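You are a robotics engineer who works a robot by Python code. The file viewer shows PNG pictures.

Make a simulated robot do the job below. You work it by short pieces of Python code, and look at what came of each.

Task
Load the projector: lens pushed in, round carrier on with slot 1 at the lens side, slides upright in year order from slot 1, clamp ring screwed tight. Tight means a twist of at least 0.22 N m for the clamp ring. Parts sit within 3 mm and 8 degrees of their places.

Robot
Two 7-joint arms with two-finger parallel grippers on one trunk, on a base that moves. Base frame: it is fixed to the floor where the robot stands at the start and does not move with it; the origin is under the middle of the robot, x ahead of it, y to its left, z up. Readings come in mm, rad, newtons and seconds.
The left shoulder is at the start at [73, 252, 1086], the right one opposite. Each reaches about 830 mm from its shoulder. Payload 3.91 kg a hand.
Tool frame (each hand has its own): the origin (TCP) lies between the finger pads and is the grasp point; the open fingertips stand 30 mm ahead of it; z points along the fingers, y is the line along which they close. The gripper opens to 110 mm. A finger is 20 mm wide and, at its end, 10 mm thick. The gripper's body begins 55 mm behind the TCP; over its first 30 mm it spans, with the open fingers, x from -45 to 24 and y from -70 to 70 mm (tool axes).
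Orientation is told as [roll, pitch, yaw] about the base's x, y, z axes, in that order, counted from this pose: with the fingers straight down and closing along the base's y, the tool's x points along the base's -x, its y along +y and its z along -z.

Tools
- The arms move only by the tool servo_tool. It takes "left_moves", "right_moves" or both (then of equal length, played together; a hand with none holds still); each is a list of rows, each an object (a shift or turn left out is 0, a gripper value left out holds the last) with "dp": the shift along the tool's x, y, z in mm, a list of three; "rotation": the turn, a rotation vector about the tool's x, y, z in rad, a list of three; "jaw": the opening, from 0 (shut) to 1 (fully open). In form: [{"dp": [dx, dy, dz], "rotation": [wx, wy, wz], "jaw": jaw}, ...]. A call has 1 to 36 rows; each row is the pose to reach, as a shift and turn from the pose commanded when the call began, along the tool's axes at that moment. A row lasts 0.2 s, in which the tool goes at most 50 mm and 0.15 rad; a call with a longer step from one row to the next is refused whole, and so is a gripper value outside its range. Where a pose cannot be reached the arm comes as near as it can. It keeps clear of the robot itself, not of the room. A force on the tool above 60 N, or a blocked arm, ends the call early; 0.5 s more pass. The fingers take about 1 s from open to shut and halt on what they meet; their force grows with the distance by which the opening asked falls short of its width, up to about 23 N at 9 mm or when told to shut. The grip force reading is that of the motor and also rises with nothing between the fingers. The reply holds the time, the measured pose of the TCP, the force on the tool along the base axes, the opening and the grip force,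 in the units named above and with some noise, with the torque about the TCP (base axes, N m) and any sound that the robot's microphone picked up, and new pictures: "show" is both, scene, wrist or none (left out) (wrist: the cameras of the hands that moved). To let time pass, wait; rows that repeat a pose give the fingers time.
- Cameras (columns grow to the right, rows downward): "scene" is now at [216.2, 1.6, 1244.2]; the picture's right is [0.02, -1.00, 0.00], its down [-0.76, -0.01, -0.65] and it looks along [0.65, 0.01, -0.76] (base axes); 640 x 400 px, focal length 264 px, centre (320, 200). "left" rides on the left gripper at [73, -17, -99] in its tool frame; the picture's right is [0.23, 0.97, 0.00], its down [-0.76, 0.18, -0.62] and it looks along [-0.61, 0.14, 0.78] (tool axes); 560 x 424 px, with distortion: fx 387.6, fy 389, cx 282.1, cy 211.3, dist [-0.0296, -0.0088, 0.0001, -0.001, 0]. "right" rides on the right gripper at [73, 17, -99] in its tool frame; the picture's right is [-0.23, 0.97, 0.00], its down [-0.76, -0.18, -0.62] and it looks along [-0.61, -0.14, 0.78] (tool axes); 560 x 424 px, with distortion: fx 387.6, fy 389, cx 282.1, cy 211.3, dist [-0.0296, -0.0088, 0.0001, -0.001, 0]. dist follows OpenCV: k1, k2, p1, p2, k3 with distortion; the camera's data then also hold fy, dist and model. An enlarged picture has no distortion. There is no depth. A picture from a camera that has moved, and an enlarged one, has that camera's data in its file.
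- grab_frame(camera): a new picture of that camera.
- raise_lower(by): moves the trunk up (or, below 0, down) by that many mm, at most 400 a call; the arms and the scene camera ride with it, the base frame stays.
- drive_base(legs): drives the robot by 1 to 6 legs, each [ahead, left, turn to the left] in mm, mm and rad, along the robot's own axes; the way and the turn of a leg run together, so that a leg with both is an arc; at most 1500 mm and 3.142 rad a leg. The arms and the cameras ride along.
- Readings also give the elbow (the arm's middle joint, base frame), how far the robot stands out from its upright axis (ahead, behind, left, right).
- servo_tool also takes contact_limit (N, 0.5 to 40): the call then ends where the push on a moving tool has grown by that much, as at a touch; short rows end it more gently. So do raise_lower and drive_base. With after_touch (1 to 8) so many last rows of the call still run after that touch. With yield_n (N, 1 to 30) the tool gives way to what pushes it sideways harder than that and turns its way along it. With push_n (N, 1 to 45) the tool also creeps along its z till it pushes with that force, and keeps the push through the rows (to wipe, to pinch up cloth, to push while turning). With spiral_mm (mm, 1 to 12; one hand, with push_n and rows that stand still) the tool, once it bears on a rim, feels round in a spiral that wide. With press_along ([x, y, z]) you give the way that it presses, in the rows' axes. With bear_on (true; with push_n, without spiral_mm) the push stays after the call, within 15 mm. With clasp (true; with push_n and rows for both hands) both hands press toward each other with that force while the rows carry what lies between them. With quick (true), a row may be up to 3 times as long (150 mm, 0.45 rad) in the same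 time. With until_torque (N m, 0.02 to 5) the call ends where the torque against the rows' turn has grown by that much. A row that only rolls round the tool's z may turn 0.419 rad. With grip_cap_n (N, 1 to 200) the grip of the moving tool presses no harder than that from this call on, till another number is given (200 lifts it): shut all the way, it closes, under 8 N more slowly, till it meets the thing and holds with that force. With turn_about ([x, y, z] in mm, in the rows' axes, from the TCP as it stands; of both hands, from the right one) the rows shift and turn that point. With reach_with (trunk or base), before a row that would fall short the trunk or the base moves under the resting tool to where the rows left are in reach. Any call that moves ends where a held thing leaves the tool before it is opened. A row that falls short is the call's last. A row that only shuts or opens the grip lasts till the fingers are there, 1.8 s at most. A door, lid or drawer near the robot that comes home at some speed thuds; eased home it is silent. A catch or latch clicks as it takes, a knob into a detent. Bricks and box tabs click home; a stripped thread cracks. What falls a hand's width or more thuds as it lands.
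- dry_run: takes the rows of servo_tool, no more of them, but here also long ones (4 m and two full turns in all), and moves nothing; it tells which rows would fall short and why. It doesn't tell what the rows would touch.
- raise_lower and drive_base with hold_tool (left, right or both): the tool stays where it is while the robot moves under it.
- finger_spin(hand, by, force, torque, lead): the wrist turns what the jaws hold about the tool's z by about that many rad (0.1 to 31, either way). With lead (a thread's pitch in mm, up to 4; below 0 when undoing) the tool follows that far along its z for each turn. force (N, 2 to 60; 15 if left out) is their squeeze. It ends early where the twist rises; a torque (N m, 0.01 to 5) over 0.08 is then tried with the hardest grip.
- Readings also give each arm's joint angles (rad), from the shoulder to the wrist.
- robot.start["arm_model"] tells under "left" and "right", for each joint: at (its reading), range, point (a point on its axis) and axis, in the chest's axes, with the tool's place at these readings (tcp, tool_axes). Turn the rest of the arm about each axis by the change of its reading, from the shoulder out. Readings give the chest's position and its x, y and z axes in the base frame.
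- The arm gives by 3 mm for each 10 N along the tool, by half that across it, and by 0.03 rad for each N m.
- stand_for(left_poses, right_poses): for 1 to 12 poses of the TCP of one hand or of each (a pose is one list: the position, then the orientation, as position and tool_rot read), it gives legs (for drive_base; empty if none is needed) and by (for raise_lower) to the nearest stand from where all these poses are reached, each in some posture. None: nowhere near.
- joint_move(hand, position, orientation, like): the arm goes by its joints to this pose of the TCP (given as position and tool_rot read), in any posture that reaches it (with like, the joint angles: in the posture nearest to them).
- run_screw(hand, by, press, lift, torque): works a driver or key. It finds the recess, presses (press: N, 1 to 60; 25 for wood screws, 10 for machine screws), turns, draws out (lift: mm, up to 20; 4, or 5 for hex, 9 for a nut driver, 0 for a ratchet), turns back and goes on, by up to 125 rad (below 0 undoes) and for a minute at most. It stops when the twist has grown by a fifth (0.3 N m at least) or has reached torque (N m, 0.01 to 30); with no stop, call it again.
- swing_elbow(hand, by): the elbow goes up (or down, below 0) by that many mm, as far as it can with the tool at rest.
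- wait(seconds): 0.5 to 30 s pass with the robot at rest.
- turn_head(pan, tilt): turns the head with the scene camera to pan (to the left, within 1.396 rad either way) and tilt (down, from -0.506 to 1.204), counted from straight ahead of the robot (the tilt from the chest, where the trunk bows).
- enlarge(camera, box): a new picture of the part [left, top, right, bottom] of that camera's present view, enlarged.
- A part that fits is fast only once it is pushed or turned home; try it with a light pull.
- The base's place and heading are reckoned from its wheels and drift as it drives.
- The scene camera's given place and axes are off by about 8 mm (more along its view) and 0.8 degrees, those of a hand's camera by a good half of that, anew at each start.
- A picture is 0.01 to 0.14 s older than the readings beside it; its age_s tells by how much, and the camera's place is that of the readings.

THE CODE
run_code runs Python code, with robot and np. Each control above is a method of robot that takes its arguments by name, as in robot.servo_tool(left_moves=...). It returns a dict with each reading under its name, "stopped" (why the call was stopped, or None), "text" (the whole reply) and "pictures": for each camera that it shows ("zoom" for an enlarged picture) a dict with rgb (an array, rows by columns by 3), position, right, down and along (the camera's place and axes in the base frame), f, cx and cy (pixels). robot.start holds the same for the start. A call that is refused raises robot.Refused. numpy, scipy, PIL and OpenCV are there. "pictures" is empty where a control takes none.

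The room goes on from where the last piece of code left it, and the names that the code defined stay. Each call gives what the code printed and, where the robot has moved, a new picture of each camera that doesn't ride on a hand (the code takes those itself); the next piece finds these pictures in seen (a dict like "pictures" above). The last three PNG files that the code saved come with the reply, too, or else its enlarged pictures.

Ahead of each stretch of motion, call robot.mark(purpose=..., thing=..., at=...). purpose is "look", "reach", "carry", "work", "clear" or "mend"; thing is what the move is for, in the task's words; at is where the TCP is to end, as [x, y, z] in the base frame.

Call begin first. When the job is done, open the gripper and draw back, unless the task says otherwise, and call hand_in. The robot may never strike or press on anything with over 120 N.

Request:
begin()

```text
The code runs in /workdir/runs/start0.
time_s: 0.0
left_position: [471.0, 279.2, 1183.9]
left_tool_rot: [0.0, 0.0, -0.001]
left_wrist_force: [0.2, 0.6, 0.1]
left_moment: [0.0, 0.04, 0.0]
left_gripper_width: 110.3
left_grasp_force: 0.1
left_joint angles: [2.724, 0.815, -1.555, 1.59, -1.108, 2.011, -2.257]
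left_elbow: [276.7, 472.2, 1230.4]
right_position: [391.0, -184.8, 1140.7]
right_tool_rot: [0.0, 0.0, -0.002]
right_wrist_force: [-0.5, -0.1, 0.0]
right_moment: [0.02, -0.02, -0.02]
right_gripper_width: 110.1
right_grasp_force: 0.1
right_joint angles: [2.452, 0.714, -1.18, 1.958, 2.091, -2.011, 1.417]
right_elbow: [322.2, -448.7, 1186.8]
trunk travel left (down, up): [-350.0, 164.0]
robot x, y, heading: [0.3, 2.6, -0.002]
stands out: [523.0, 306.0, 542.0, 522.0]
chest position: [58.1, -0.1, 1095.8]
chest axes: [[0.8595, 0.0, -0.5112], [0.0, 1.0, 0.0], [0.5112, 0.0, 0.8595]]
head pan, tilt: [0.019, 0.862]
at 0 s; pictures: scene
```

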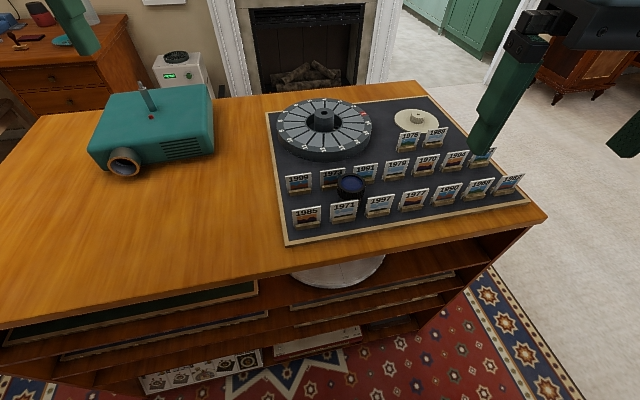

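```python
import numpy as np, cv2, json
from PIL import Image
print(robot.start.keys())
for k,v in robot.start.items():
    if k not in('pictures','text'): print(k, v)
p=robot.start['pictures']['scene']
print({k:v for k,v in p.items() if k!='rgb'})
r=robot.enlarge(camera='scene',box=[70,70,230,190])
r=robot.enlarge(camera='scene',box=[265,85,405,175])
r=robot.enlarge(camera='scene',box=[385,95,535,205])
```

```text
dict_keys(['stopped', 'text', 'time_s', 'left_position', 'left_tool_rot', 'left_wrist_force', 'left_moment', 'left_gripper_width', 'left_grasp_force', 'left_joint angles', 'left_elbow', 'right_position', 'right_tool_rot', 'right_wrist_force', 'right_moment', 'right_gripper_width', 'right_grasp_force', 'right_joint angles', 'right_elbow', 'trunk travel left (down, up)', 'robot x, y, heading', 'stands out', 'chest position', 'chest axes', 'head pan, tilt', 'pictures', 'arm_model'])
stopped None
time_s 0.0
left_position [471.0, 279.2, 1183.9]
left_tool_rot [0.0, 0.0, -0.001]
left_wrist_force [0.2, 0.6, 0.1]
left_moment [0.0, 0.04, 0.0]
left_gripper_width 110.3
left_grasp_force 0.1
left_joint angles [2.724, 0.815, -1.555, 1.59, -1.108, 2.011, -2.257]
left_elbow [276.7, 472.2, 1230.4]
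right_position [391.0, -184.8, 1140.7]
right_tool_rot [0.0, 0.0, -0.002]
right_wrist_force [-0.5, -0.1, 0.0]
right_moment [0.02, -0.02, -0.02]
right_gripper_width 110.1
right_grasp_force 0.1
right_joint angles [2.452, 0.714, -1.18, 1.958, 2.091, -2.011, 1.417]
right_elbow [322.2, -448.7, 1186.8]
trunk travel left (down, up) [-350.0, 164.0]
robot x, y, heading [0.3, 2.6, -0.002]
stands out [523.0, 306.0, 542.0, 522.0]
chest position [58.1, -0.1, 1095.8]
chest axes [[0.8595, 0.0, -0.5112], [0.0, 1.0, 0.0], [0.5112, 0.0, 0.8595]]
head pan, tilt [0.019, 0.862]
arm_model {'left': {'at': [2.72394, 0.81437, -1.55544, 1.59034, -1.10759, 2.00992, -2.25671], 'range': [[-1.15192, 2.96706], [-0.40143, 2.56563], [-2.56563, 2.56563], [0.03491, 2.51327], [-2.86234, 2.86234], [-2.00713, 2.00713], [-3.00197, 3.00197]], 'point': [[20.0, 182.0, 0.0], [20.0, 252.0, 0.0], [47.8, 324.6, 62.6], [121.1, 473.5, 228.9], [156.6, 426.1, 312.8], [214.2, 279.8, 450.4], [242.3, 279.8, 403.2]], 'axis': [[0.0, -1.0, 0.0], [-0.9141, 0.0, 0.4056], [-0.2783, -0.7273, -0.6273], [0.9185, -0.0106, -0.3953], [-0.2754, 0.7003, -0.6586], [0.6642, 0.6339, 0.3962], [-0.5119, -0.0005, 0.859]], 'slides': [False, False, False, False, False, False, False], 'tcp': [311.4, 279.9, 287.2], 'tool_axes': [[-0.859, -0.0006, -0.5119], [-0.0008, 1.0, 0.0001], [0.5119, 0.0005, -0.859]]}, 'right': {'at': [2.45149, 0.71367, -1.17932, 1.95774, 2.09003, -2.0101, 1.41721], 'range': [[-1.15192, 2.96706], [-0.40143, 2.56563], [-2.56563, 2.56563], [0.03491, 2.51327], [-2.86234, 2.86234], [-2.00713, 2.00713], [-3.00197, 3.00197]], 'point': [[20.0, -182.0, 0.0], [20.0, -252.0, 0.0], [68.0, -317.4, 58.2], [182.9, -448.9, 215.3], [187.7, -371.3, 282.5], [167.4, -184.5, 373.8], [195.5, -184.5, 326.5]], 'axis': [[0.0, -1.0, 0.0], [0.7712, 0.0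, -0.6366], [0.4812, -0.6546, 0.583], [-0.8718, -0.2884, 0.3958], [-0.0973, 0.8941, 0.4371], [0.8494, -0.1543, 0.5048], [0.5109, 0.0002, -0.8596]], 'slides': [False, False, False, False, False, False, False], 'tcp': [264.5, -184.4, 210.5], 'tool_axes': [[-0.8596, 0.0012, -0.5109], [0.0009, 1.0, 0.0008], [0.5109, 0.0002, -0.8596]]}}
{'position': array([ 216.2,    1.6, 1244.2]), 'right': array([ 0.0196, -0.9998,  0.    ]), 'down': array([-0.7589, -0.0148, -0.651 ]), 'along': array([ 0.6509,  0.0127, -0.7591]), 'f': 264.5, 'cx': 320.0, 'cy': 200.0, 'age_s': 0.039}
at 0 s; pictures: 002_zoom.png, 003_zoom.png, 004_zoom.png
```

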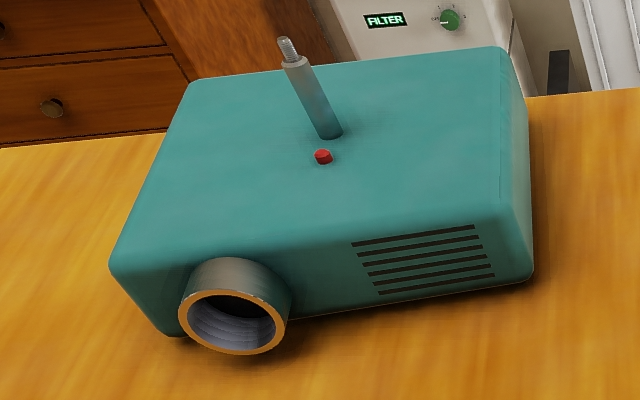

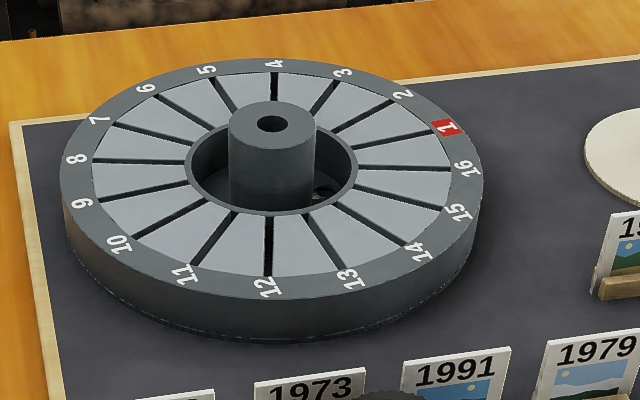

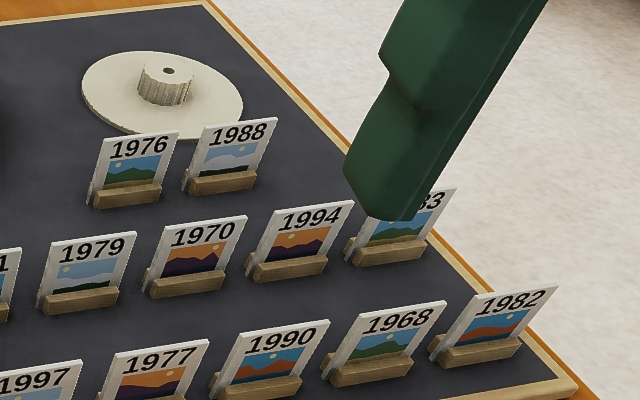

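```python
r=robot.enlarge(camera='scene',box=[275,150,405,240])
Image.fromarray(r['pictures']['zoom']['rgb']).save('a.png')
print(r['pictures']['zoom']['rgb'].shape,{k:v for k,v in r['pictures']['zoom'].items() if k!='rgb'})
for c in ('left','right'):
    r=robot.grab_frame(camera=c)
    print(r['pictures'].keys())
    p=r['pictures'][c]
    print({k:v for k,v in p.items() if k!='rgb'})
    Image.fromarray(p['rgb']).save(c+'.png')
```

```text
(400, 640, 3) {'position': array([ 216.2,    1.6, 1244.2]), 'right': array([ 0.0196, -0.9998,  0.    ]), 'down': array([-0.7589, -0.0148, -0.651 ]), 'along': array([ 0.6509,  0.0127, -0.7591]), 'f': 1175.7, 'cx': 231.1, 'cy': 222.2, 'age_s': 0.039}
dict_keys(['left'])
{'position': array([ 397.1,  263.4, 1284.1]), 'right': array([-2.276e-01,  9.737e-01,  7.000e-04]), 'down': array([0.7605, 0.1773, 0.6247]), 'along': array([ 0.6081,  0.1427, -0.7809]), 'f': 387.6, 'cx': 282.1, 'cy': 211.3, 'fy': 389.0, 'dist': array([-0.0296, -0.0088,  0.0001, -0.001 ,  0.    ]), 'model': 'radial', 'age_s': 0.05}
dict_keys(['right'])
{'position': array([ 317.7, -167.2, 1240.5]), 'right': array([ 0.2285,  0.9736, -0.0024]), 'down': array([ 0.7627, -0.1775,  0.6219]), 'along': array([ 0.6051, -0.144 , -0.7831]), 'f': 387.6, 'cx': 282.1, 'cy': 211.3, 'fy': 389.0, 'dist': array([-0.0296, -0.0088,  0.0001, -0.001 ,  0.    ]), 'model': 'radial', 'age_s': 0.05}
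at 0 s; pictures: a.png, left.png, right.png
```

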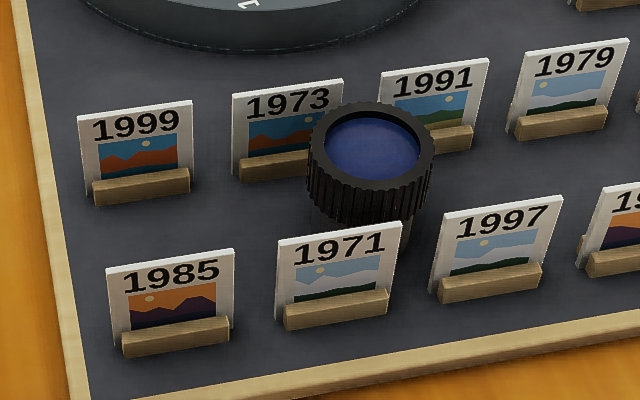

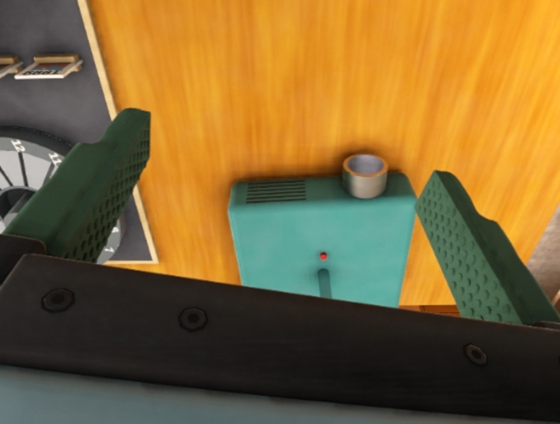

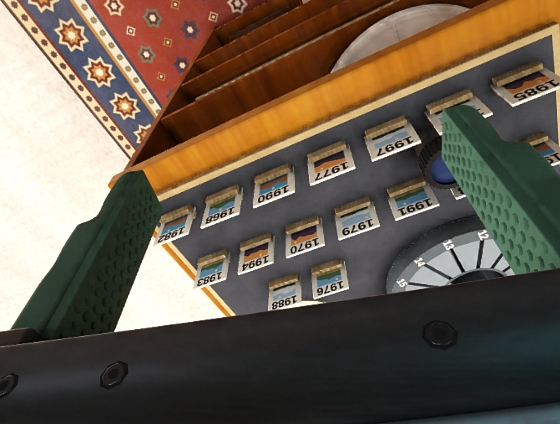

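```python
from scipy.spatial.transform import Rotation as Rot
from scipy.optimize import least_squares
np.set_printoptions(precision=3,suppress=True,linewidth=150)
PICS={}
def ray(p,u,v):
    fx=p['f'];fy=p.get('fy',fx)
    if 'dist' in p and p['dist'] is not None:
        K=np.array([[fx,0,p['cx']],[0,fy,p['cy']],[0,0,1.]])
        xy=cv2.undistortPoints(np.array([[[u,v]]],float),K,np.array(p['dist'],float))[0,0]
    else: xy=np.array([(u-p['cx'])/fx,(v-p['cy'])/fy])
    d=np.array(p['right'])*xy[0]+np.array(p['down'])*xy[1]+np.array(p['along'])
    return np.array(p['position'],float),d/np.linalg.norm(d)
def proj(p,X):
    X=np.atleast_2d(np.array(X,float))-p['position']
    c=np.stack([X@p['right'],X@p['down'],X@p['along']],1)
    x=c[:,0]/c[:,2];y=c[:,1]/c[:,2]
    if 'dist' in p and p['dist'] is not None:
        k1,k2,p1,p2,k3=p['dist'];r2=x*x+y*y;s=1+k1*r2+k2*r2*r2+k3*r2**3
        x,y=x*s+2*p1*x*y+p2*(r2+2*x*x),y*s+p1*(r2+2*y*y)+2*p2*x*y
    return np.stack([p['cx']+p['f']*x,p['cy']+p.get('fy',p['f'])*y],1)
def onz(p,u,v,z):
    o,d=ray(p,u,v);return o+d*(z-o[2])/d[2]
def tri(obs):
    A=np.zeros((3,3));b=np.zeros(3);rs=[]
    for p,u,v in obs:
        o,d=ray(p,u,v);M=np.eye(3)-np.outer(d,d);A+=M;b+=M@o;rs.append((o,M))
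    X=np.linalg.solve(A,b)
    return X,[round(float(np.linalg.norm(M@(X-o))),2) for o,M in rs]
def zoom(name,cam,box,save=True):
    r=robot.enlarge(camera=cam,box=[int(b) for b in box]);p=r['pictures']['zoom'];PICS[name]=p
    if save: Image.fromarray(p['rgb']).save(name+'.png')
    return p
def grab(name,cam,save=True):
    r=robot.grab_frame(camera=cam);p=r['pictures'][cam];PICS[name]=p
    if save: Image.fromarray(p['rgb']).save(name+'.png')
    return p
grab('s0','scene',False);grab('l0','left',False);grab('r0','right',False)
zoom('lz1','left',[220,140,430,310])
zoom('rz1','right',[140,150,370,320])
zoom('rz2','right',[350,50,560,300])
for n in ('lz1','rz1','rz2'): print(PICS[n]['rgb'].shape,{k:v for k,v in PICS[n].items() if k!='rgb'})
```

```text
(420, 560, 3) {'position': array([ 397.1,  263.4, 1284.1]), 'right': array([-0.228,  0.974,  0.001]), 'down': array([0.76 , 0.177, 0.625]), 'along': array([ 0.608,  0.143, -0.781]), 'f': 954.5, 'cx': 172.9, 'cy': 176.0, 'age_s': 0.05}
(420, 560, 3) {'position': array([ 317.7, -167.2, 1240.5]), 'right': array([ 0.229,  0.974, -0.002]), 'down': array([ 0.763, -0.177,  0.622]), 'along': array([ 0.605, -0.144, -0.783]), 'f': 939.0, 'cx': 345.9, 'cy': 152.3, 'age_s': 0.05}
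(420, 560, 3) {'position': array([ 317.7, -167.2, 1240.5]), 'right': array([ 0.229,  0.974, -0.002]), 'down': array([ 0.763, -0.177,  0.622]), 'along': array([ 0.605, -0.144, -0.783]), 'f': 636.7, 'cx': 75.8, 'cy': 271.5, 'age_s': 0.05}
at 0 s; pictures: lz1.png, rz1.png, rz2.png
```

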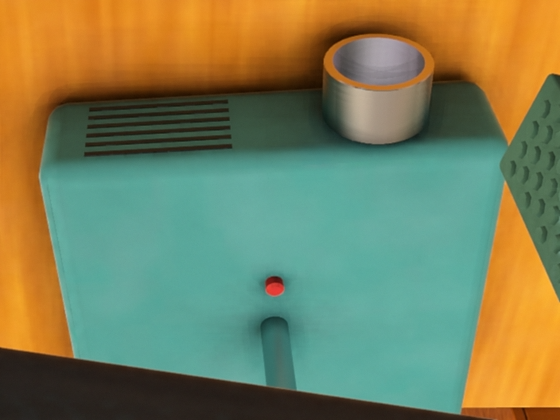

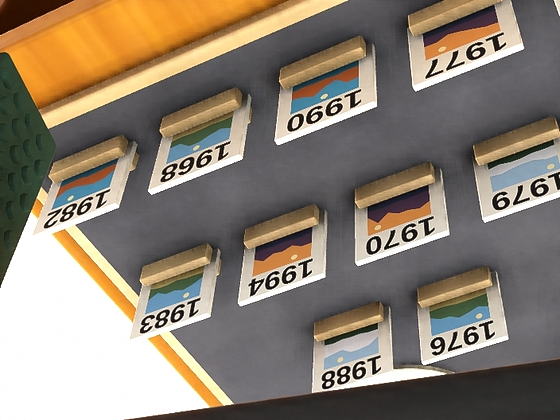

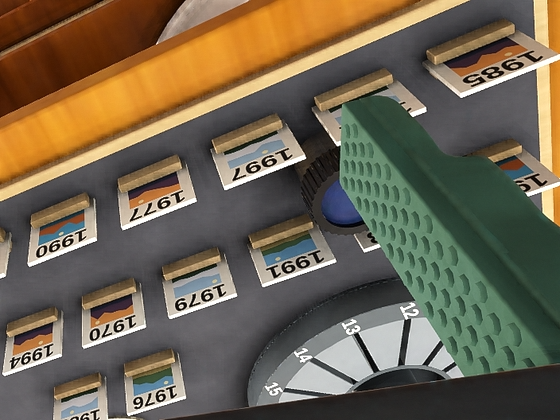

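```python
zoom('sp1','scene',[85,120,192,187])
zoom('sp2','scene',[110,75,217,142])
zoom('lz2','left',[300,140,420,230])
```

```text
at 0 s; pictures: sp1.png, sp2.png, lz2.png
```

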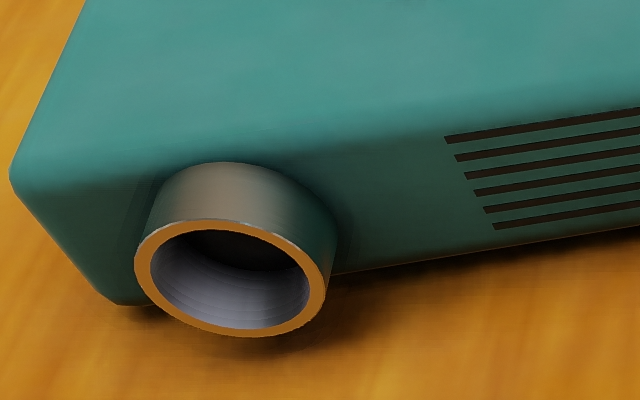

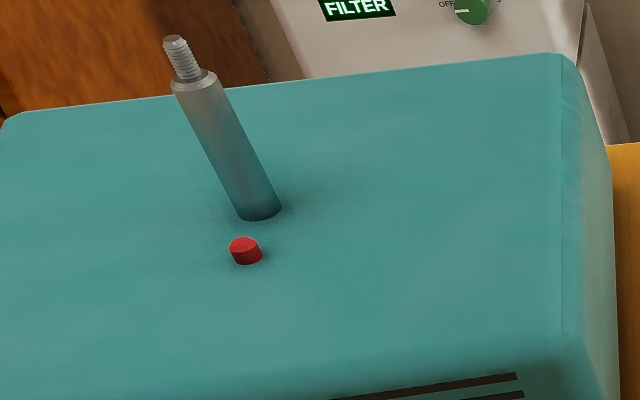

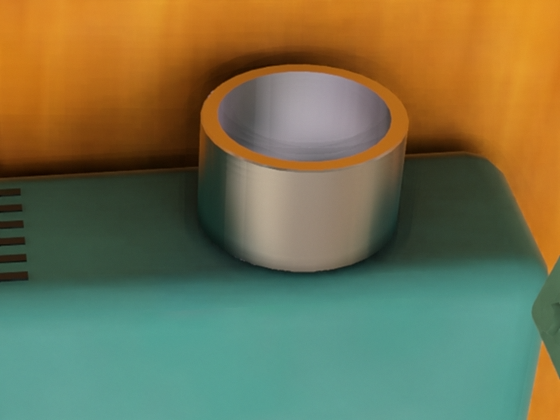

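```python
P=PICS
print('key',tri([(P['sp2'],243,244),(P['lz1'],274,288)]))
print('mouth',tri([(P['sp1'],230,277),(P['lz2'],304,117)]))
print('vent top left',tri([(P['sp1'],445,139),(P['lz1'],232,146)]))
print('vent bot left',tri([(P['sp1'],493,226),(P['lz1'],228,101)]))
print('vent top right',tri([(P['sp2'],517,377),(P['lz1'],85,154)]))
print('spindle base',tri([(P['sp2'],258,207),(P['lz1'],274,327)]))
zoom('ss1','scene',[280,160,387,227+5])
zoom('ss2','scene',[355,150,462,222])
zoom('ss3','scene',[425,135,532,207])
```

```text
key (array([758.373, 406.664, 904.165]), [0.22, 0.22])
mouth (array([625.997, 425.348, 865.852]), [0.05, 0.05])
vent top left (array([680.417, 361.79 , 885.802]), [0.35, 0.35])
vent bot left (array([679.521, 361.414, 845.407]), [0.49, 0.49])
vent top right (array([704.195, 288.479, 883.53 ]), [0.84, 0.84])
spindle base (array([793.58 , 418.067, 899.481]), [0.6, 0.6])
at 0 s; pictures: ss1.png, ss2.png, ss3.png
```

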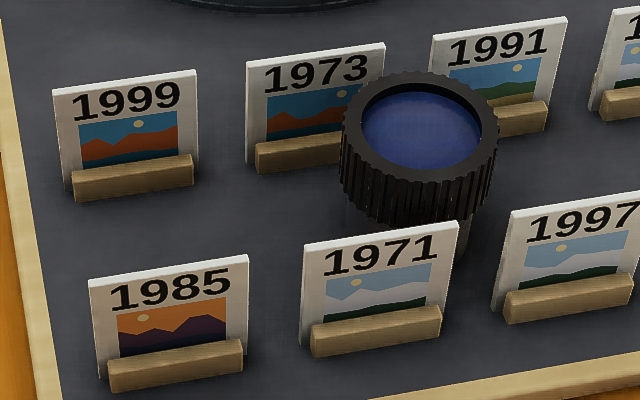

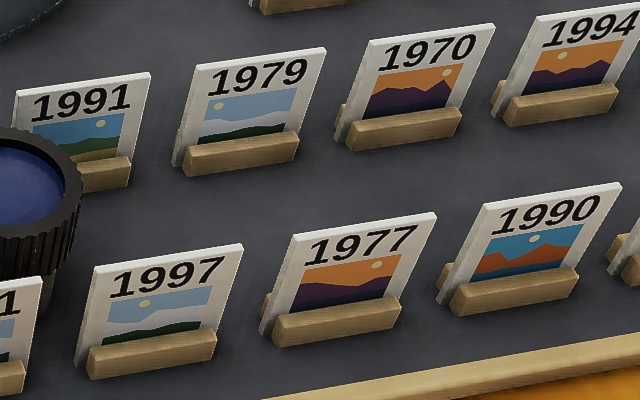

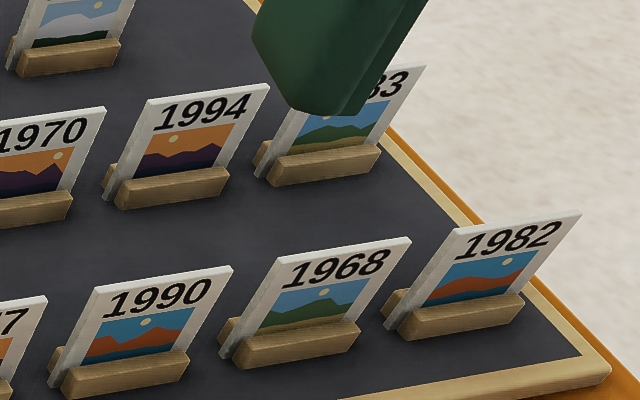

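```python
obs={'1968':('ss3',(280,257),(411,238),'rz1',(242,163),(149,192)),
'1990':('ss3',(96,286),(233,266),'rz1',(378,108),(276,142)),
'1994':('ss3',(149,99),(269,84),'rz1',(327,277),(238,305)),
'1970':('ss2',(371,40),(495,24),'rz1',(450,234),(356,264)),
'1977':('ss2',(295,235),(437,213),'rz1',(524,49),(417,91)),
'1997':('ss2',(95,266),(243,244),'rz2',(306,160),(222,190)),
'1985':('ss1',(89,280),(249,256),'rz2',(560,56),(460,96)),
}
for k,(a,a1,a2,b,b1,b2) in obs.items():
    X1,e1=tri([(P[a],*a1),(P[b],*b1)]);X2,e2=tri([(P[a],*a2),(P[b],*b2)])
    d=X2-X1
    print(k,X1,X2,e1,e2,np.linalg.norm(d).round(1),np.degrees(np.arctan2(d[1],d[0])).round(1))
zoom('sc1','scene',[270,93,377,163])
zoom('sr1','scene',[365,95,472,162])
zoom('lc','left',[0,110,170,290])
```

```text
1968 [ 592.012 -287.989  873.99 ] [ 604.454 -341.8    870.144] [3.31, 3.31] [1.7, 1.7] 55.4 -77.0
1990 [ 567.488 -213.339  883.448] [ 580.407 -265.959  879.378] [3.34, 3.34] [2.14, 2.14] 54.3 -76.2
1994 [ 675.29  -264.854  878.124] [ 696.996 -323.189  868.172] [4.16, 4.16] [3.49, 3.49] 63.0 -69.6
1970 [ 653.203 -193.719  883.555] [ 670.391 -247.274  877.305] [4.29, 4.29] [3.79, 3.79] 56.6 -72.2
1977 [ 546.81  -143.914  888.772] [ 559.046 -193.71   887.378] [3.59, 3.59] [3.67, 3.67] 51.3 -76.2
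1997 [529.484 -76.086 892.266] [ 543.357 -126.818  887.254] [4.01, 4.01] [3.18, 3.18] 52.8 -74.7
1985 [492.678  55.248 899.047] [505.383   7.391 896.495] [3.57, 3.57] [3.85, 3.85] 49.6 -75.1
at 0 s; pictures: sc1.png, sr1.png, lc.png
```

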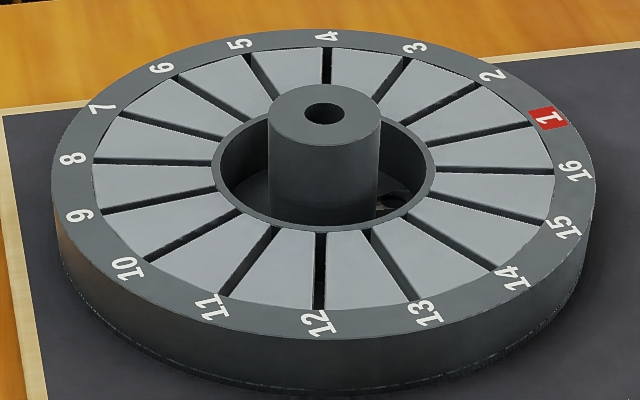

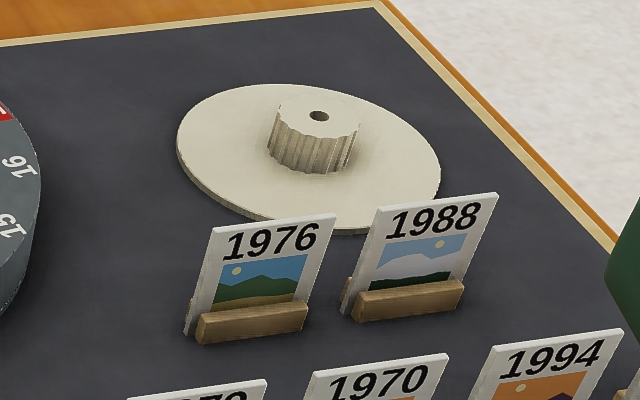

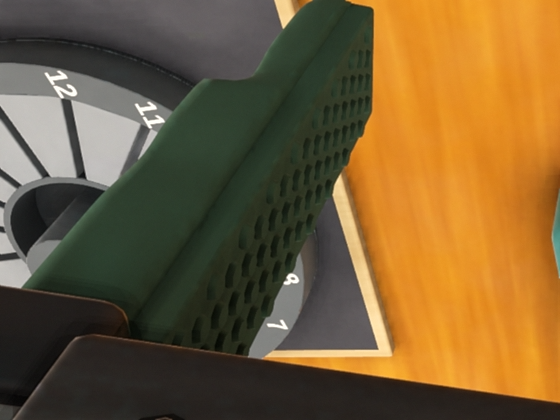

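```python
s=P['s0']
for nm,(u,v) in dict(fl=(0,323),fr=(547,218),br=(415,80),bl=(41,115),trayFL=(285,246),trayFR=(531,202),trayBR=(428,96),trayBL=(265,113)).items():
    X=onz(s,u,v,832);a=np.radians(16.5);print(nm,X,'uv',X[0]*np.cos(a)+X[1]*np.sin(a),-X[0]*np.sin(a)+X[1]*np.cos(a))
print(tri([(P['sc1'],2,111),(P['lc'],393,356)]))
print(tri([(P['sc1'],319,310),(P['lc'],68,98)]))
print(tri([(P['sc1'],319,310),(P['rz2'],412,319)]))
print(tri([(P['sc1'],319,233),(P['lc'],77,178)]))
for poses in ([[793,418,1000,0,0,0]],[[793,418,1000,0,0,0],[620,-380,900,0,0,-1.3]],[[860,440,980,0,0,0.3],[620,-380,900,0,0,-1.3]],[[860,440,980,0,0,0.3],[560,-170,900,0,0,-1.3]]):
    try:
        r=robot.stand_for(left_poses=poses);print(r['text'])
    except Exception as e: print(e)
    try:
        r=robot.stand_for(right_poses=poses);print(r['text'])
    except Exception as e: print(e)
```

```text
fl [322.673 473.416 832.   ] uv 443.8431475555053 362.27649455196536
fr [ 532.289 -432.639  832.   ] uv 387.49268614399557 -566.0013732378472
br [1107.033 -300.323  832.   ] uv 976.1490884342024 -602.3700406409937
bl [871.429 805.219 832.   ] uv 1064.2383426579654 524.5609228756686
trayFL [460.181  68.901 832.   ] uv 460.7992428627781 -64.63514383447749
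trayFR [ 572.709 -421.909  832.   ] uv 429.2956889759015 -567.1926734630239
trayBR [1000.487 -317.684  832.   ] uv 869.0595431948086 -588.7548487492713
trayBL [894.243 172.136 832.   ] uv 906.3070071039184 -88.931652415662
(array([915.63 , 168.429, 821.526]), [0.58, 0.58])
(array([702.855,   2.501, 864.879]), [2.06, 2.06])
(array([695.522,   5.097, 875.986]), [6.26, 6.26])
(array([751.314,   2.28 , 869.319]), [3.98, 3.98])
legs: [[75.0, 150.0, 0.0], [0.0, 0.0, -1.047]]
by: 0.0
legs: [[75.0, 150.0, 0.0], [0.0, 0.0, 1.571]]
by: 0.0
legs: [[150.0, -150.0, 0.0], [0.0, 0.0, -0.524]]
by: 0.0
legs: [[75.0, 150.0, 0.0], [0.0, 0.0, 1.047]]
by: 0.0
legs: None
by: None
legs: None
by: None
legs: [[75.0, 225.0, 0.0], [0.0, 0.0, -1.047]]
by: 0.0
legs: [[75.0, 225.0, 0.0], [0.0, 0.0, 1.571]]
by: 0.0
at 0 s; pictures: scene
```

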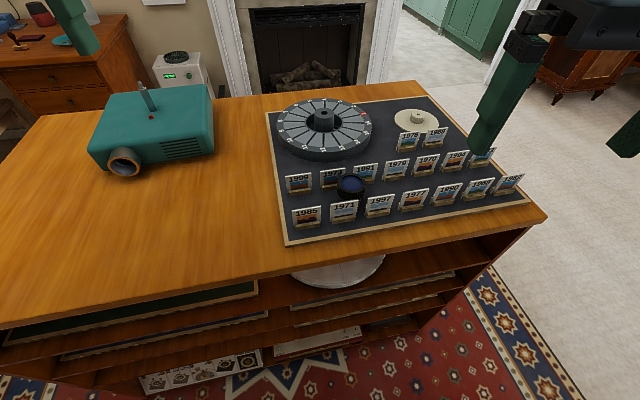

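```python
AM=robot.start['arm_model']
CH_P=np.array(robot.start['chest position']);CH_R=np.array(robot.start['chest axes']).T
R0=np.diag([-1.,1,-1])
def Rtool(rpy): return Rot.from_euler('xyz',rpy).as_matrix()@R0
def rpy_of(R): return Rot.from_matrix(R@R0.T).as_euler('xyz')
def fk(h,q,full=False):
    m=AM[h];R=np.eye(3);t=np.zeros(3);pts=[];axs=[]
    for i in range(7):
        a=np.array(m['axis'][i]);a=a/np.linalg.norm(a);p=np.array(m['point'][i])
        pts.append(R@p+t);axs.append(R@a)
        Ri=Rot.from_rotvec(a*(q[i]-m['at'][i])).as_matrix()
        t=R@(p-Ri@p)+t;R=R@Ri
    p=CH_P+CH_R@(R@np.array(m['tcp'])+t);Rt=CH_R@R@np.array(m['tool_axes']).T
    if full: return p,Rt,[CH_P+CH_R@x for x in pts],[CH_R@a for a in axs]
    return p,Rt
print(fk('left',AM['left']['at'],True))
print(fk('left',[0,0,0,0,0,0,0],True))
def ik(h,p,R,q0,iters=100):
    m=AM[h];lo,hi=np.array(m['range']).T;q=np.array(q0,float)
    for it in range(iters):
        pc,Rc,pts,axs=fk(h,q,True)
        e=np.r_[(p-pc)/300,Rot.from_matrix(R@Rc.T).as_rotvec()]
        if np.linalg.norm(e)<1e-3:return q,True
        J=np.array([np.r_[np.cross(a,pc-x)/300,a] for a,x in zip(axs,pts)]).T
        w=np.ones(7)
        for _ in range(2):
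            Jw=J*w;dq=w*(Jw.T@np.linalg.solve(Jw@Jw.T+0.003*np.eye(6),e))
            w=np.where(((q+dq<lo)|(q+dq>hi)),0.05,w)
        dq*=min(1,0.3/np.abs(dq).max())
        q=np.clip(q+dq,lo,hi)
    return q,False
import time
t=time.time();print(ik('left',np.array([600,200,920.]),Rtool([0,0,0]),AM['left']['at']),time.time()-t)
```

```text
(array([ 472.565,  279.8  , 1183.461]), array([[-1.   , -0.001,  0.001],
       [-0.001,  1.   ,  0.001],
       [-0.001,  0.   , -1.   ]]), [array([  75.29 ,  181.9  , 1085.576]), array([  75.29 ,  251.9  , 1085.576]), array([ 131.185,  324.5  , 1125.169]), array([ 279.199,  473.4  , 1230.633]), array([ 352.601,  426.   , 1284.598]), array([ 472.449,  279.7  , 1373.42 ]), array([ 472.473,  279.7  , 1318.487])], [array([ 0., -1.,  0.]), array([-0.578,  0.   ,  0.816]), array([-0.56 , -0.727, -0.397]), array([ 0.587, -0.011, -0.809]), array([-0.573,  0.7  , -0.425]), array([0.773, 0.634, 0.001]), array([-0.001, -0.001,  1.   ])])
(array([-348.915,  251.948,  372.192]), array([[-0.859,  0.   , -0.511],
       [ 0.   ,  1.   , -0.   ],
       [ 0.511, -0.   , -0.859]]), [array([  75.29 ,  181.9  , 1085.576]), array([  75.29 ,  251.9  , 1085.576]), array([ 24.251, 251.911, 999.797]), array([-69.071, 251.901, 784.172]), array([-145.032,  251.955,  715.057]), array([-251.794,  251.897,  535.446]), array([-279.878,  251.928,  488.234])], [array([ 0., -1.,  0.]), array([ 0.86 ,  0.   , -0.511]), array([ 0.511, -0.   ,  0.86 ]), array([ 0., -1., -0.]), array([0.511, 0.   , 0.86 ]), array([ 0., -1.,  0.]), array([0.511, 0.   , 0.86 ])])
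(array([ 2.26 ,  0.564, -1.741,  1.403, -1.429,  1.506, -2.318]), True) 0.018207550048828125
at 0 s; pictures: none, as the robot has not moved
```

```python
a=np.radians(13);
def uv(x,y): return np.array([x*np.cos(a)+y*np.sin(a),-x*np.sin(a)+y*np.cos(a)])
seenst=set()
for poses in ([[860,440,980,0,0,0.3],[600,-300,900,0,0,0.3]],[[860,440,980,0,0,0.3],[590,-340,900,0,0,0]],[[800,420,980,0,0,0.3],[590,-340,900,0,0,0],[700,-340,900,0,0,0]],
              [[900,0,980,0,0,0]],[[950,0,980,0,0,0]],[[990,0,980,0,0,0]],[[1020,0,980,0,0,0]],[[950,200,980,0,0,0]],[[950,300,980,0,0,0]],[[920,400,980,0,0,0]],[[990,100,980,0,0,0]],[[750,0,980,0,0,0]],[[800,0,980,0,0,0]],[[800,200,980,0,0,0]],[[850,100,980,0,0,0]],[[750,250,980,0,0,0]],[[700,300,980,0,0,0]]):
    r=robot.stand_for(left_poses=poses)
    l=r['legs']
    print(poses,l,r['by'],uv(*l[0][:2]) if l else None)
```

```text
[[860, 440, 980, 0, 0, 0.3], [600, -300, 900, 0, 0, 0.3]] [[75.0, 150.0, 0.0], [0.0, 0.0, -1.047]] 0.0 [106.82  129.284]
[[860, 440, 980, 0, 0, 0.3], [590, -340, 900, 0, 0, 0]] [[75.0, 150.0, 0.0], [0.0, 0.0, -1.047]] -100.0 [106.82  129.284]
[[800, 420, 980, 0, 0, 0.3], [590, -340, 900, 0, 0, 0], [700, -340, 900, 0, 0, 0]] [[150.0, -150.0, 0.0], [0.0, 0.0, -0.524]] 0.0 [ 112.413 -179.898]
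[[900, 0, 980, 0, 0, 0]] [[150.0, -150.0, 0.0], [0.0, 0.0, -1.047]] 0.0 [ 112.413 -179.898]
[[950, 0, 980, 0, 0, 0]] [[150.0, -150.0, 0.0], [0.0, 0.0, -1.047]] 0.0 [ 112.413 -179.898]
[[990, 0, 980, 0, 0, 0]] [[825.0, -750.0, 0.0]] 0.0 [ 635.142 -916.362]
[[1020, 0, 980, 0, 0, 0]] [[900.0, -675.0, 0.0]] 0.0 [ 725.091 -860.156]
[[950, 200, 980, 0, 0, 0]] [[1200.0, 675.0, 0.0], [0.0, 0.0, 1.571]] 100.0 [1321.086  387.759]
[[950, 300, 980, 0, 0, 0]] [[1200.0, 675.0, 0.0], [0.0, 0.0, 1.571]] 0.0 [1321.086  387.759]
[[920, 400, 980, 0, 0, 0]] [[75.0, 225.0, 0.0], [0.0, 0.0, -1.047]] 0.0 [123.692 202.362]
[[990, 100, 980, 0, 0, 0]] [[900.0, -675.0, 0.0]] 0.0 [ 725.091 -860.156]
[[750, 0, 980, 0, 0, 0]] [[75.0, -75.0, 0.0], [0.0, 0.0, -0.524]] 0.0 [ 56.206 -89.949]
[[800, 0, 980, 0, 0, 0]] [[150.0, -150.0, 0.0], [0.0, 0.0, -0.524]] 0.0 [ 112.413 -179.898]
[[800, 200, 980, 0, 0, 0]] [[150.0, -150.0, 0.0], [0.0, 0.0, -0.524]] 0.0 [ 112.413 -179.898]
[[850, 100, 980, 0, 0, 0]] [[150.0, -150.0, 0.0], [0.0, 0.0, -0.524]] 0.0 [ 112.413 -179.898]
[[750, 250, 980, 0, 0, 0]] [[75.0, 0.0, 0.0], [0.0, 0.0, -0.524]] 0.0 [ 73.078 -16.871]
[[700, 300, 980, 0, 0, 0]] [[75.0, 0.0, 0.0], [0.0, 0.0, -0.262]] 0.0 [ 73.078 -16.871]
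at 0 s; pictures: scene
```

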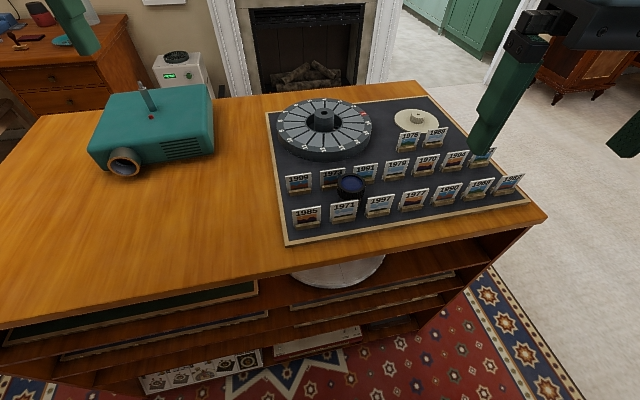

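```python
zoom('ss4','scene',[385,115,465,165])
zoom('sf','scene',[440,90,547,180])
zoom('sf2','scene',[40,0,147,67])
```

```text
at 0 s; pictures: ss4.png, sf.png, sf2.png
```

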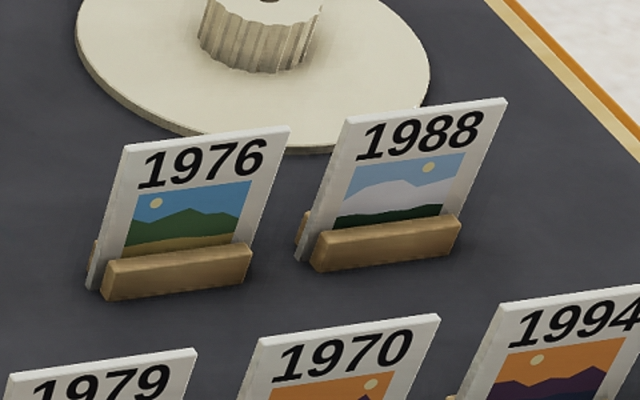

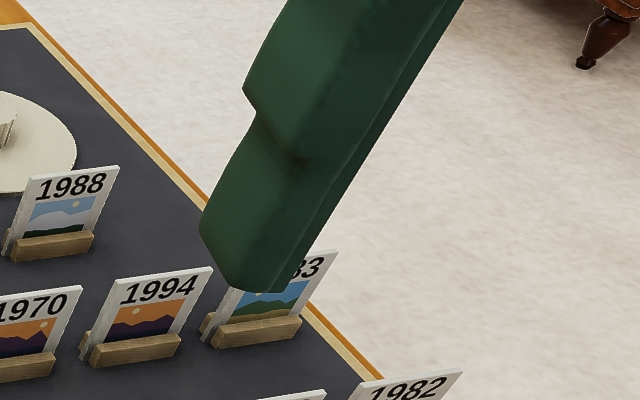

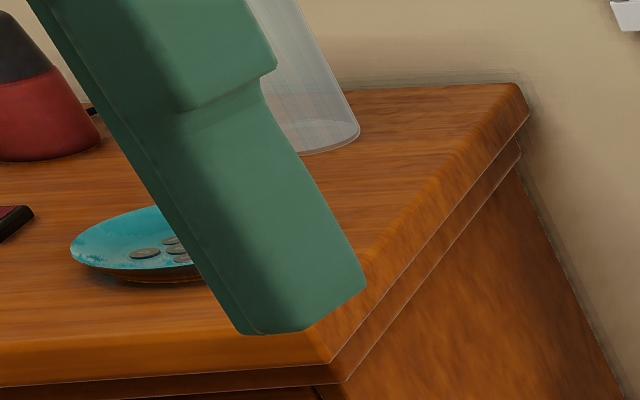

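```python
CAMERR={'scene':np.zeros(6),'left':np.zeros(6),'right':np.zeros(6)}
def camof(name): return {'s':'scene','l':'left','r':'right'}[name[0]]
def corr(p,e,st=None):
    R=np.array([p['right'],p['down'],p['along']]).T
    U,_,Vt=np.linalg.svd(R);R=U@Vt
    pos=np.array(p['position'])+R@e[:3];R=R@Rot.from_rotvec(e[3:]).as_matrix()
    if st is not None:
        Rz=Rot.from_euler('z',st[2]).as_matrix();pos=Rz@pos+np.array([st[0],st[1],0]);R=Rz@R
    q=dict(p);q.update(position=pos,right=R[:,0],down=R[:,1],along=R[:,2]);return q
SL={ # year: list of (pic, side(+1 left/-1 right as seen from the front), u, v)
1999:[('ss1',1,53,90),('ss1',-1,196,70)],1973:[('ss1',1,246,62),('ss1',-1,385,43)],
1991:[('ss1',1,432,35),('ss1',-1,567,17),('rz2',1,334,261),('rz2',-1,263,287)],
1985:[('ss1',1,89,280),('ss1',-1,249,255),('rz2',-1,460,96)],1971:[('ss1',1,303,244),('ss1',-1,459,221),('rz2',1,427,112)],
1979:[('ss2',1,198,65),('ss2',-1,326,48),('rz2',1,237,294),('rz1',-1,484,222)],
1970:[('ss2',1,371,40),('ss2',-1,495,24),('rz1',1,450,234),('rz1',-1,356,264)],
1997:[('ss2',1,95,266),('ss2',-1,243,244),('rz2',1,306,160),('rz2',-1,222,190)],
1977:[('ss2',1,295,235),('ss2',-1,436,212),('rz1',1,524,49),('rz1',-1,417,91)],
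1990:[('ss3',1,96,286),('ss3',-1,231,265),('rz1',1,378,108),('rz1',-1,276,142)],
1994:[('ss3',1,149,99),('ss3',-1,268,84),('rz1',1,327,277),('rz1',-1,238,305)],
1968:[('ss3',1,280,257),('ss3',-1,409,237),('rz1',1,242,163),('rz1',-1,149,192)],
1982:[('ss3',1,454,228),('ss3',-1,579,210),('rz1',-1,33,235)],
1983:[('ss3',-1,424,65),('rz1',1,212,315),('rz1',-1,130,338)],
1976:[('ss4',1,125,145),('ss4',-1,289,126),('rz1',1,510,338),('rz1',-1,421,364)],
1988:[('ss4',1,346,117),('ss4',-1,505,98)]}
PT={'key':[('sp2',243,244),('lz1',274,288)],'mouth':[('sp1',230,277),('lz2',304,117)],'v1':[('sp1',445,139),('lz1',232,146)],
'v2':[('sp1',493,226),('lz1',228,101)],'v3':[('sp2',517,377),('lz1',85,154)],'tBL':[('sc1',2,111),('lc',393,356)],
's12o':[('sc1',319,310),('lc',68,98),('rz2',412,319)]}
years=sorted(SL);pn=list(PT)
def unpack(x):
    ce={c:x[6*i:6*i+6] for i,c in enumerate(('scene','left','right'))}
    zt,w=x[18:20];sl=x[20:20+48].reshape(16,3);pt=x[68:].reshape(-1,3);return ce,zt,w,sl,pt
def res(x):
    ce,zt,w,sl,pt=unpack(x);r=[];C={}
    def cp(n):
        if n not in C:C[n]=corr(P[n],ce[camof(n)])
        return C[n]
    for y,(sx,sy,a) in zip(years,sl):
        for n,s,u,v in SL[y]:
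            X=np.array([sx-s*w/2*np.sin(a),sy+s*w/2*np.cos(a),zt]);r+=list((proj(cp(n),X)[0]-(u,v))/1.5)
        r.append((a-0.227)/0.05)
    for k,X in zip(pn,pt):
        for n,u,v in PT[k]: r+=list((proj(cp(n),X)[0]-(u,v))/2)
    r.append((pt[pn.index('v1')][2]-pt[pn.index('v3')][2])/0.5)
    r.append((w-50)/0.5)
    r+=list(ce['scene']/[5,5,8,.009,.009,.009])+list(ce['left']/[3,3,4.5,.005,.005,.005])+list(ce['right']/[3,3,4.5,.005,.005,.005])
    return np.array(r)
x0=np.r_[np.zeros(18),880,50,np.concatenate([np.r_[onz(P[SL[y][0][0]],*SL[y][0][2:],880)[:2],0.227] for y in years]),np.concatenate([tri([(P[n],u,v) for n,u,v in PT[k]])[0] for k in pn])]
sol=least_squares(res,x0,x_scale='jac')
ce,zt,w,sl,pt=unpack(sol.x);print(ce,zt,w,np.sqrt(np.mean(sol.fun**2)))
sd=np.sqrt(np.diag(np.linalg.inv(sol.jac.T@sol.jac)));print(sd[:20])
for y,s_ in zip(years,sl):print(y,s_[:2],np.degrees(s_[2]).round(1),uv(*s_[:2]))
for k,X in zip(pn,pt):print(k,X)
```

```text
{'scene': array([-6.501, -2.691, -5.441,  0.005,  0.01 , -0.003]), 'left': array([-1.398, -0.964, -3.414, -0.001, -0.005,  0.003]), 'right': array([-0.313, -0.135,  4.912,  0.004,  0.003, -0.008])} 897.1842403056306 50.22793508320593 0.5665471136053948
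[2.863 2.616 3.243 0.004 0.004 0.003 2.683 2.54  3.355 0.004 0.004 0.004 2.549 2.336 3.265 0.004 0.004 0.003 4.171 0.415]
1968 [ 580.006 -301.262] 11.9 [ 497.372 -424.014]
1970 [ 647.359 -214.992] 12.1 [ 582.405 -355.105]
1971 [517.275 -33.992] 12.0 [ 496.371 -149.482]
1973 [600.519 -14.604] 12.7 [ 581.842 -149.317]
1976 [ 731.246 -195.417] 12.2 [ 668.545 -354.903]
1977 [ 548.461 -167.43 ] 13.2 [ 496.74  -286.516]
1979 [ 631.66  -148.287] 13.2 [ 582.113 -286.579]
1982 [ 594.709 -367.106] 11.8 [ 496.885 -491.478]
1983 [ 677.328 -347.169] 10.7 [ 581.872 -490.637]
1985 [501.395  32.261] 12.5 [495.802 -81.355]
1988 [ 746.952 -262.149] 12.5 [ 668.837 -423.458]
1990 [ 564.191 -234.096] 11.9 [ 497.071 -355.011]
1991 [616.229 -81.329] 12.8 [ 582.14  -217.866]
1994 [ 663.349 -281.684] 11.9 [ 582.982 -423.685]
1997 [ 533.018 -100.991] 12.0 [ 496.639 -218.306]
1999 [584.847  51.838] 13.0 [581.518 -81.052]
key [747.521 398.181 917.221]
mouth [619.715 417.693 877.981]
v1 [672.58  355.546 898.037]
v2 [671.472 354.672 858.951]
v3 [693.747 283.041 897.971]
tBL [900.702 164.776 838.33 ]
s12o [692.115   4.521 880.466]
at 0 s; pictures: none, as the robot has not moved
```

```python
CAMERR.update({k:v.copy() for k,v in ce.items()})
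SLIDE0={y:s_.copy() for y,s_ in zip(years,sl)}
def CP(n): return corr(P[n],CAMERR[camof(n)])
zoom('sl1','scene',[310,165,390,215])
zoom('rl1','right',[400,125,490,205])
```

```text
at 0 s; pictures: sl1.png, rl1.png
```

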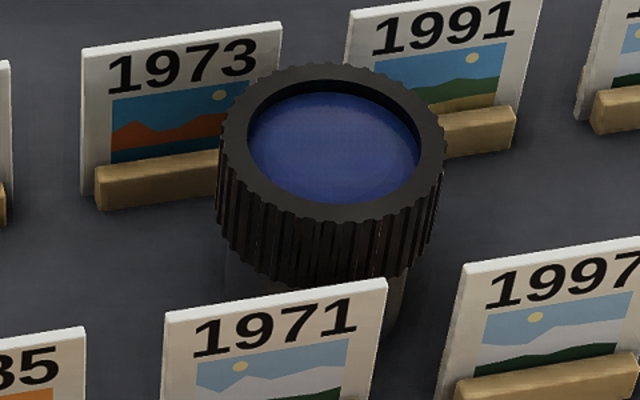

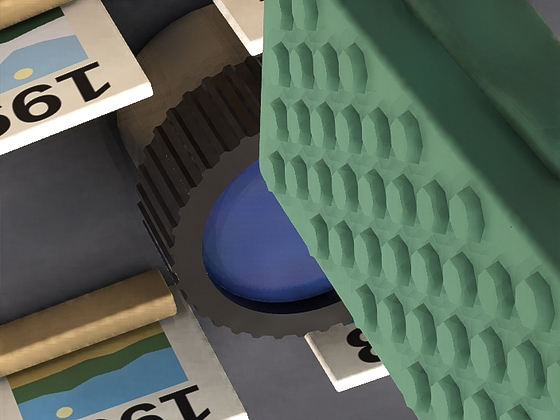

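```python
def circ(c,r,n=(0,0,1),N=180):
    n=np.array(n,float);n/=np.linalg.norm(n);a=np.cross(n,[0,0,1.]) if abs(n[2])<0.9 else np.array([1.,0,0])-n[0]*n
    a/=np.linalg.norm(a);b=np.cross(n,a);t=np.linspace(0,2*np.pi,N+1)
    return np.array(c)+r*(np.outer(np.cos(t),a)+np.outer(np.sin(t),b))
def pdist(poly,pts):
    pts=np.atleast_2d(np.array(pts,float));A=poly[:-1];D=poly[1:]-A;out=[]
    for q in pts:
        t=np.clip(((q-A)*D).sum(1)/np.maximum((D*D).sum(1),1e-12),0,1);E=q-(A+t[:,None]*D);i=np.argmin((E*E).sum(1))
        out.append(np.sign(D[i,0]*E[i,1]-D[i,1]*E[i,0])*np.linalg.norm(E[i]))
    return np.array(out)
def overlay(name,curves,pts=(),cp=None,out=None,scale=1,gain=1,crop=None):
    p=cp or CP(name);im=np.clip(P[name]['rgb']*float(gain),0,255).astype(np.uint8)
    im=cv2.resize(im,None,fx=scale,fy=scale,interpolation=cv2.INTER_CUBIC)
    cols=[(255,0,0),(0,255,0),(255,255,0),(255,0,255),(0,255,255)]
    for i,c in enumerate(curves):
        q=(proj(p,c)+0.5)*scale-0.5
        cv2.polylines(im,[np.round(np.clip(q,-1e5,1e5)*16).astype(np.int32)],False,cols[i%5],1,cv2.LINE_AA,4)
    for X in pts:
        q=(proj(p,X)[0]+0.5)*scale-0.5;cv2.drawMarker(im,(int(round(q[0])),int(round(q[1]))),(255,0,0),cv2.MARKER_CROSS,9,1)
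    if crop: im=im[int(crop[1]*scale):int(crop[3]*scale),int(crop[0]*scale):int(crop[2]*scale)]
    Image.fromarray(im).save(out or 'ov_'+name+'.png')
A,B=CP('sl1'),CP('rl1')
def f(x):
    cx,cy,zt_,R,ri,zk,rb=x;r=[]
    r+=list(pdist(proj(A,circ((cx,cy,zt_),R)),[(220,142),(445,145),(330,64),(325,224),(255,82),(405,84),(250,200),(410,200)]))
    r+=list(pdist(proj(A,circ((cx,cy,zt_),ri)),[(247,140),(420,143),(333,79),(330,203)]))
    r+=list(pdist(proj(A,circ((cx,cy,zk),R)),[(270,279),(240,257),(400,275),(425,245)]))
    r+=list(pdist(proj(B,circ((cx,cy,zt_),R)),[(172,250),(186,205),(225,150),(210,320),(260,338),(310,334)]))
    r+=list(pdist(proj(B,circ((cx,cy,zt_),ri)),[(202,250),(240,305),(285,315),(335,302),(230,183)]))
    r+=list(pdist(proj(B,circ((cx,cy,zk),R)),[(140,180),(165,120),(200,88),(250,57)]))
    r+=list(pdist(proj(B,circ((cx,cy,845),rb)),[(150,40),(185,15),(117,115)]))
    return np.array(r)
s_=least_squares(f,[555,-50,915,25,19,890,20]);print(s_.x,np.std(s_.fun),uv(*s_.x[:2]));LENS=s_.x
cx,cy,zt_,R,ri,zk,rb=LENS
cs=[circ((cx,cy,zt_),R),circ((cx,cy,zk),R),circ((cx,cy,845),rb),circ((cx,cy,zt_),ri)]
overlay('sl1',cs,gain=1.8);overlay('rl1',cs,gain=1.5)
A,B=CP('sp1'),CP('lz2')
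def f(x):
    c=x[:3];n=(np.cos(x[3]),np.sin(x[3]),0);ro,ri,L=x[4:];r=[]
    r+=list(pdist(proj(A,circ(c,ro,n)),[(134,263),(326,293),(215,219),(245,337),(160,230),(300,322)]))
    r+=list(pdist(proj(A,circ(c,ri,n)),[(150,264),(310,291),(218,229),(243,328)]))
    r+=list(pdist(proj(B,circ(c,ro,n)),[(200,118),(409,118),(304,65),(304,170)]))
    r+=list(pdist(proj(B,circ(c,ri,n)),[(218,117),(391,117),(304,72),(304,161)]))
    r+=list(pdist(proj(A,circ(c+L*np.array(n),ro,n)),[(225,162),(180,171),(300,187)]))
    r+=list(pdist(proj(B,circ(c+L*np.array(n),ro,n)),[(304,271),(240,259),(370,256)]))
    return np.array(r)
s_=least_squares(f,[620,418,878,0.3,25,20,30]);print(s_.x,np.std(s_.fun));BAR=s_.x
```

```text
[560.509 -48.32  901.838  25.992  20.12  878.394  21.16 ] 1.9353333562384816 [ 535.274 -173.169]
[619.938 417.967 876.575   0.34   26.677  22.399  31.728] 1.2583353147621872
at 0 s; pictures: ov_sl1.png, ov_rl1.png
```

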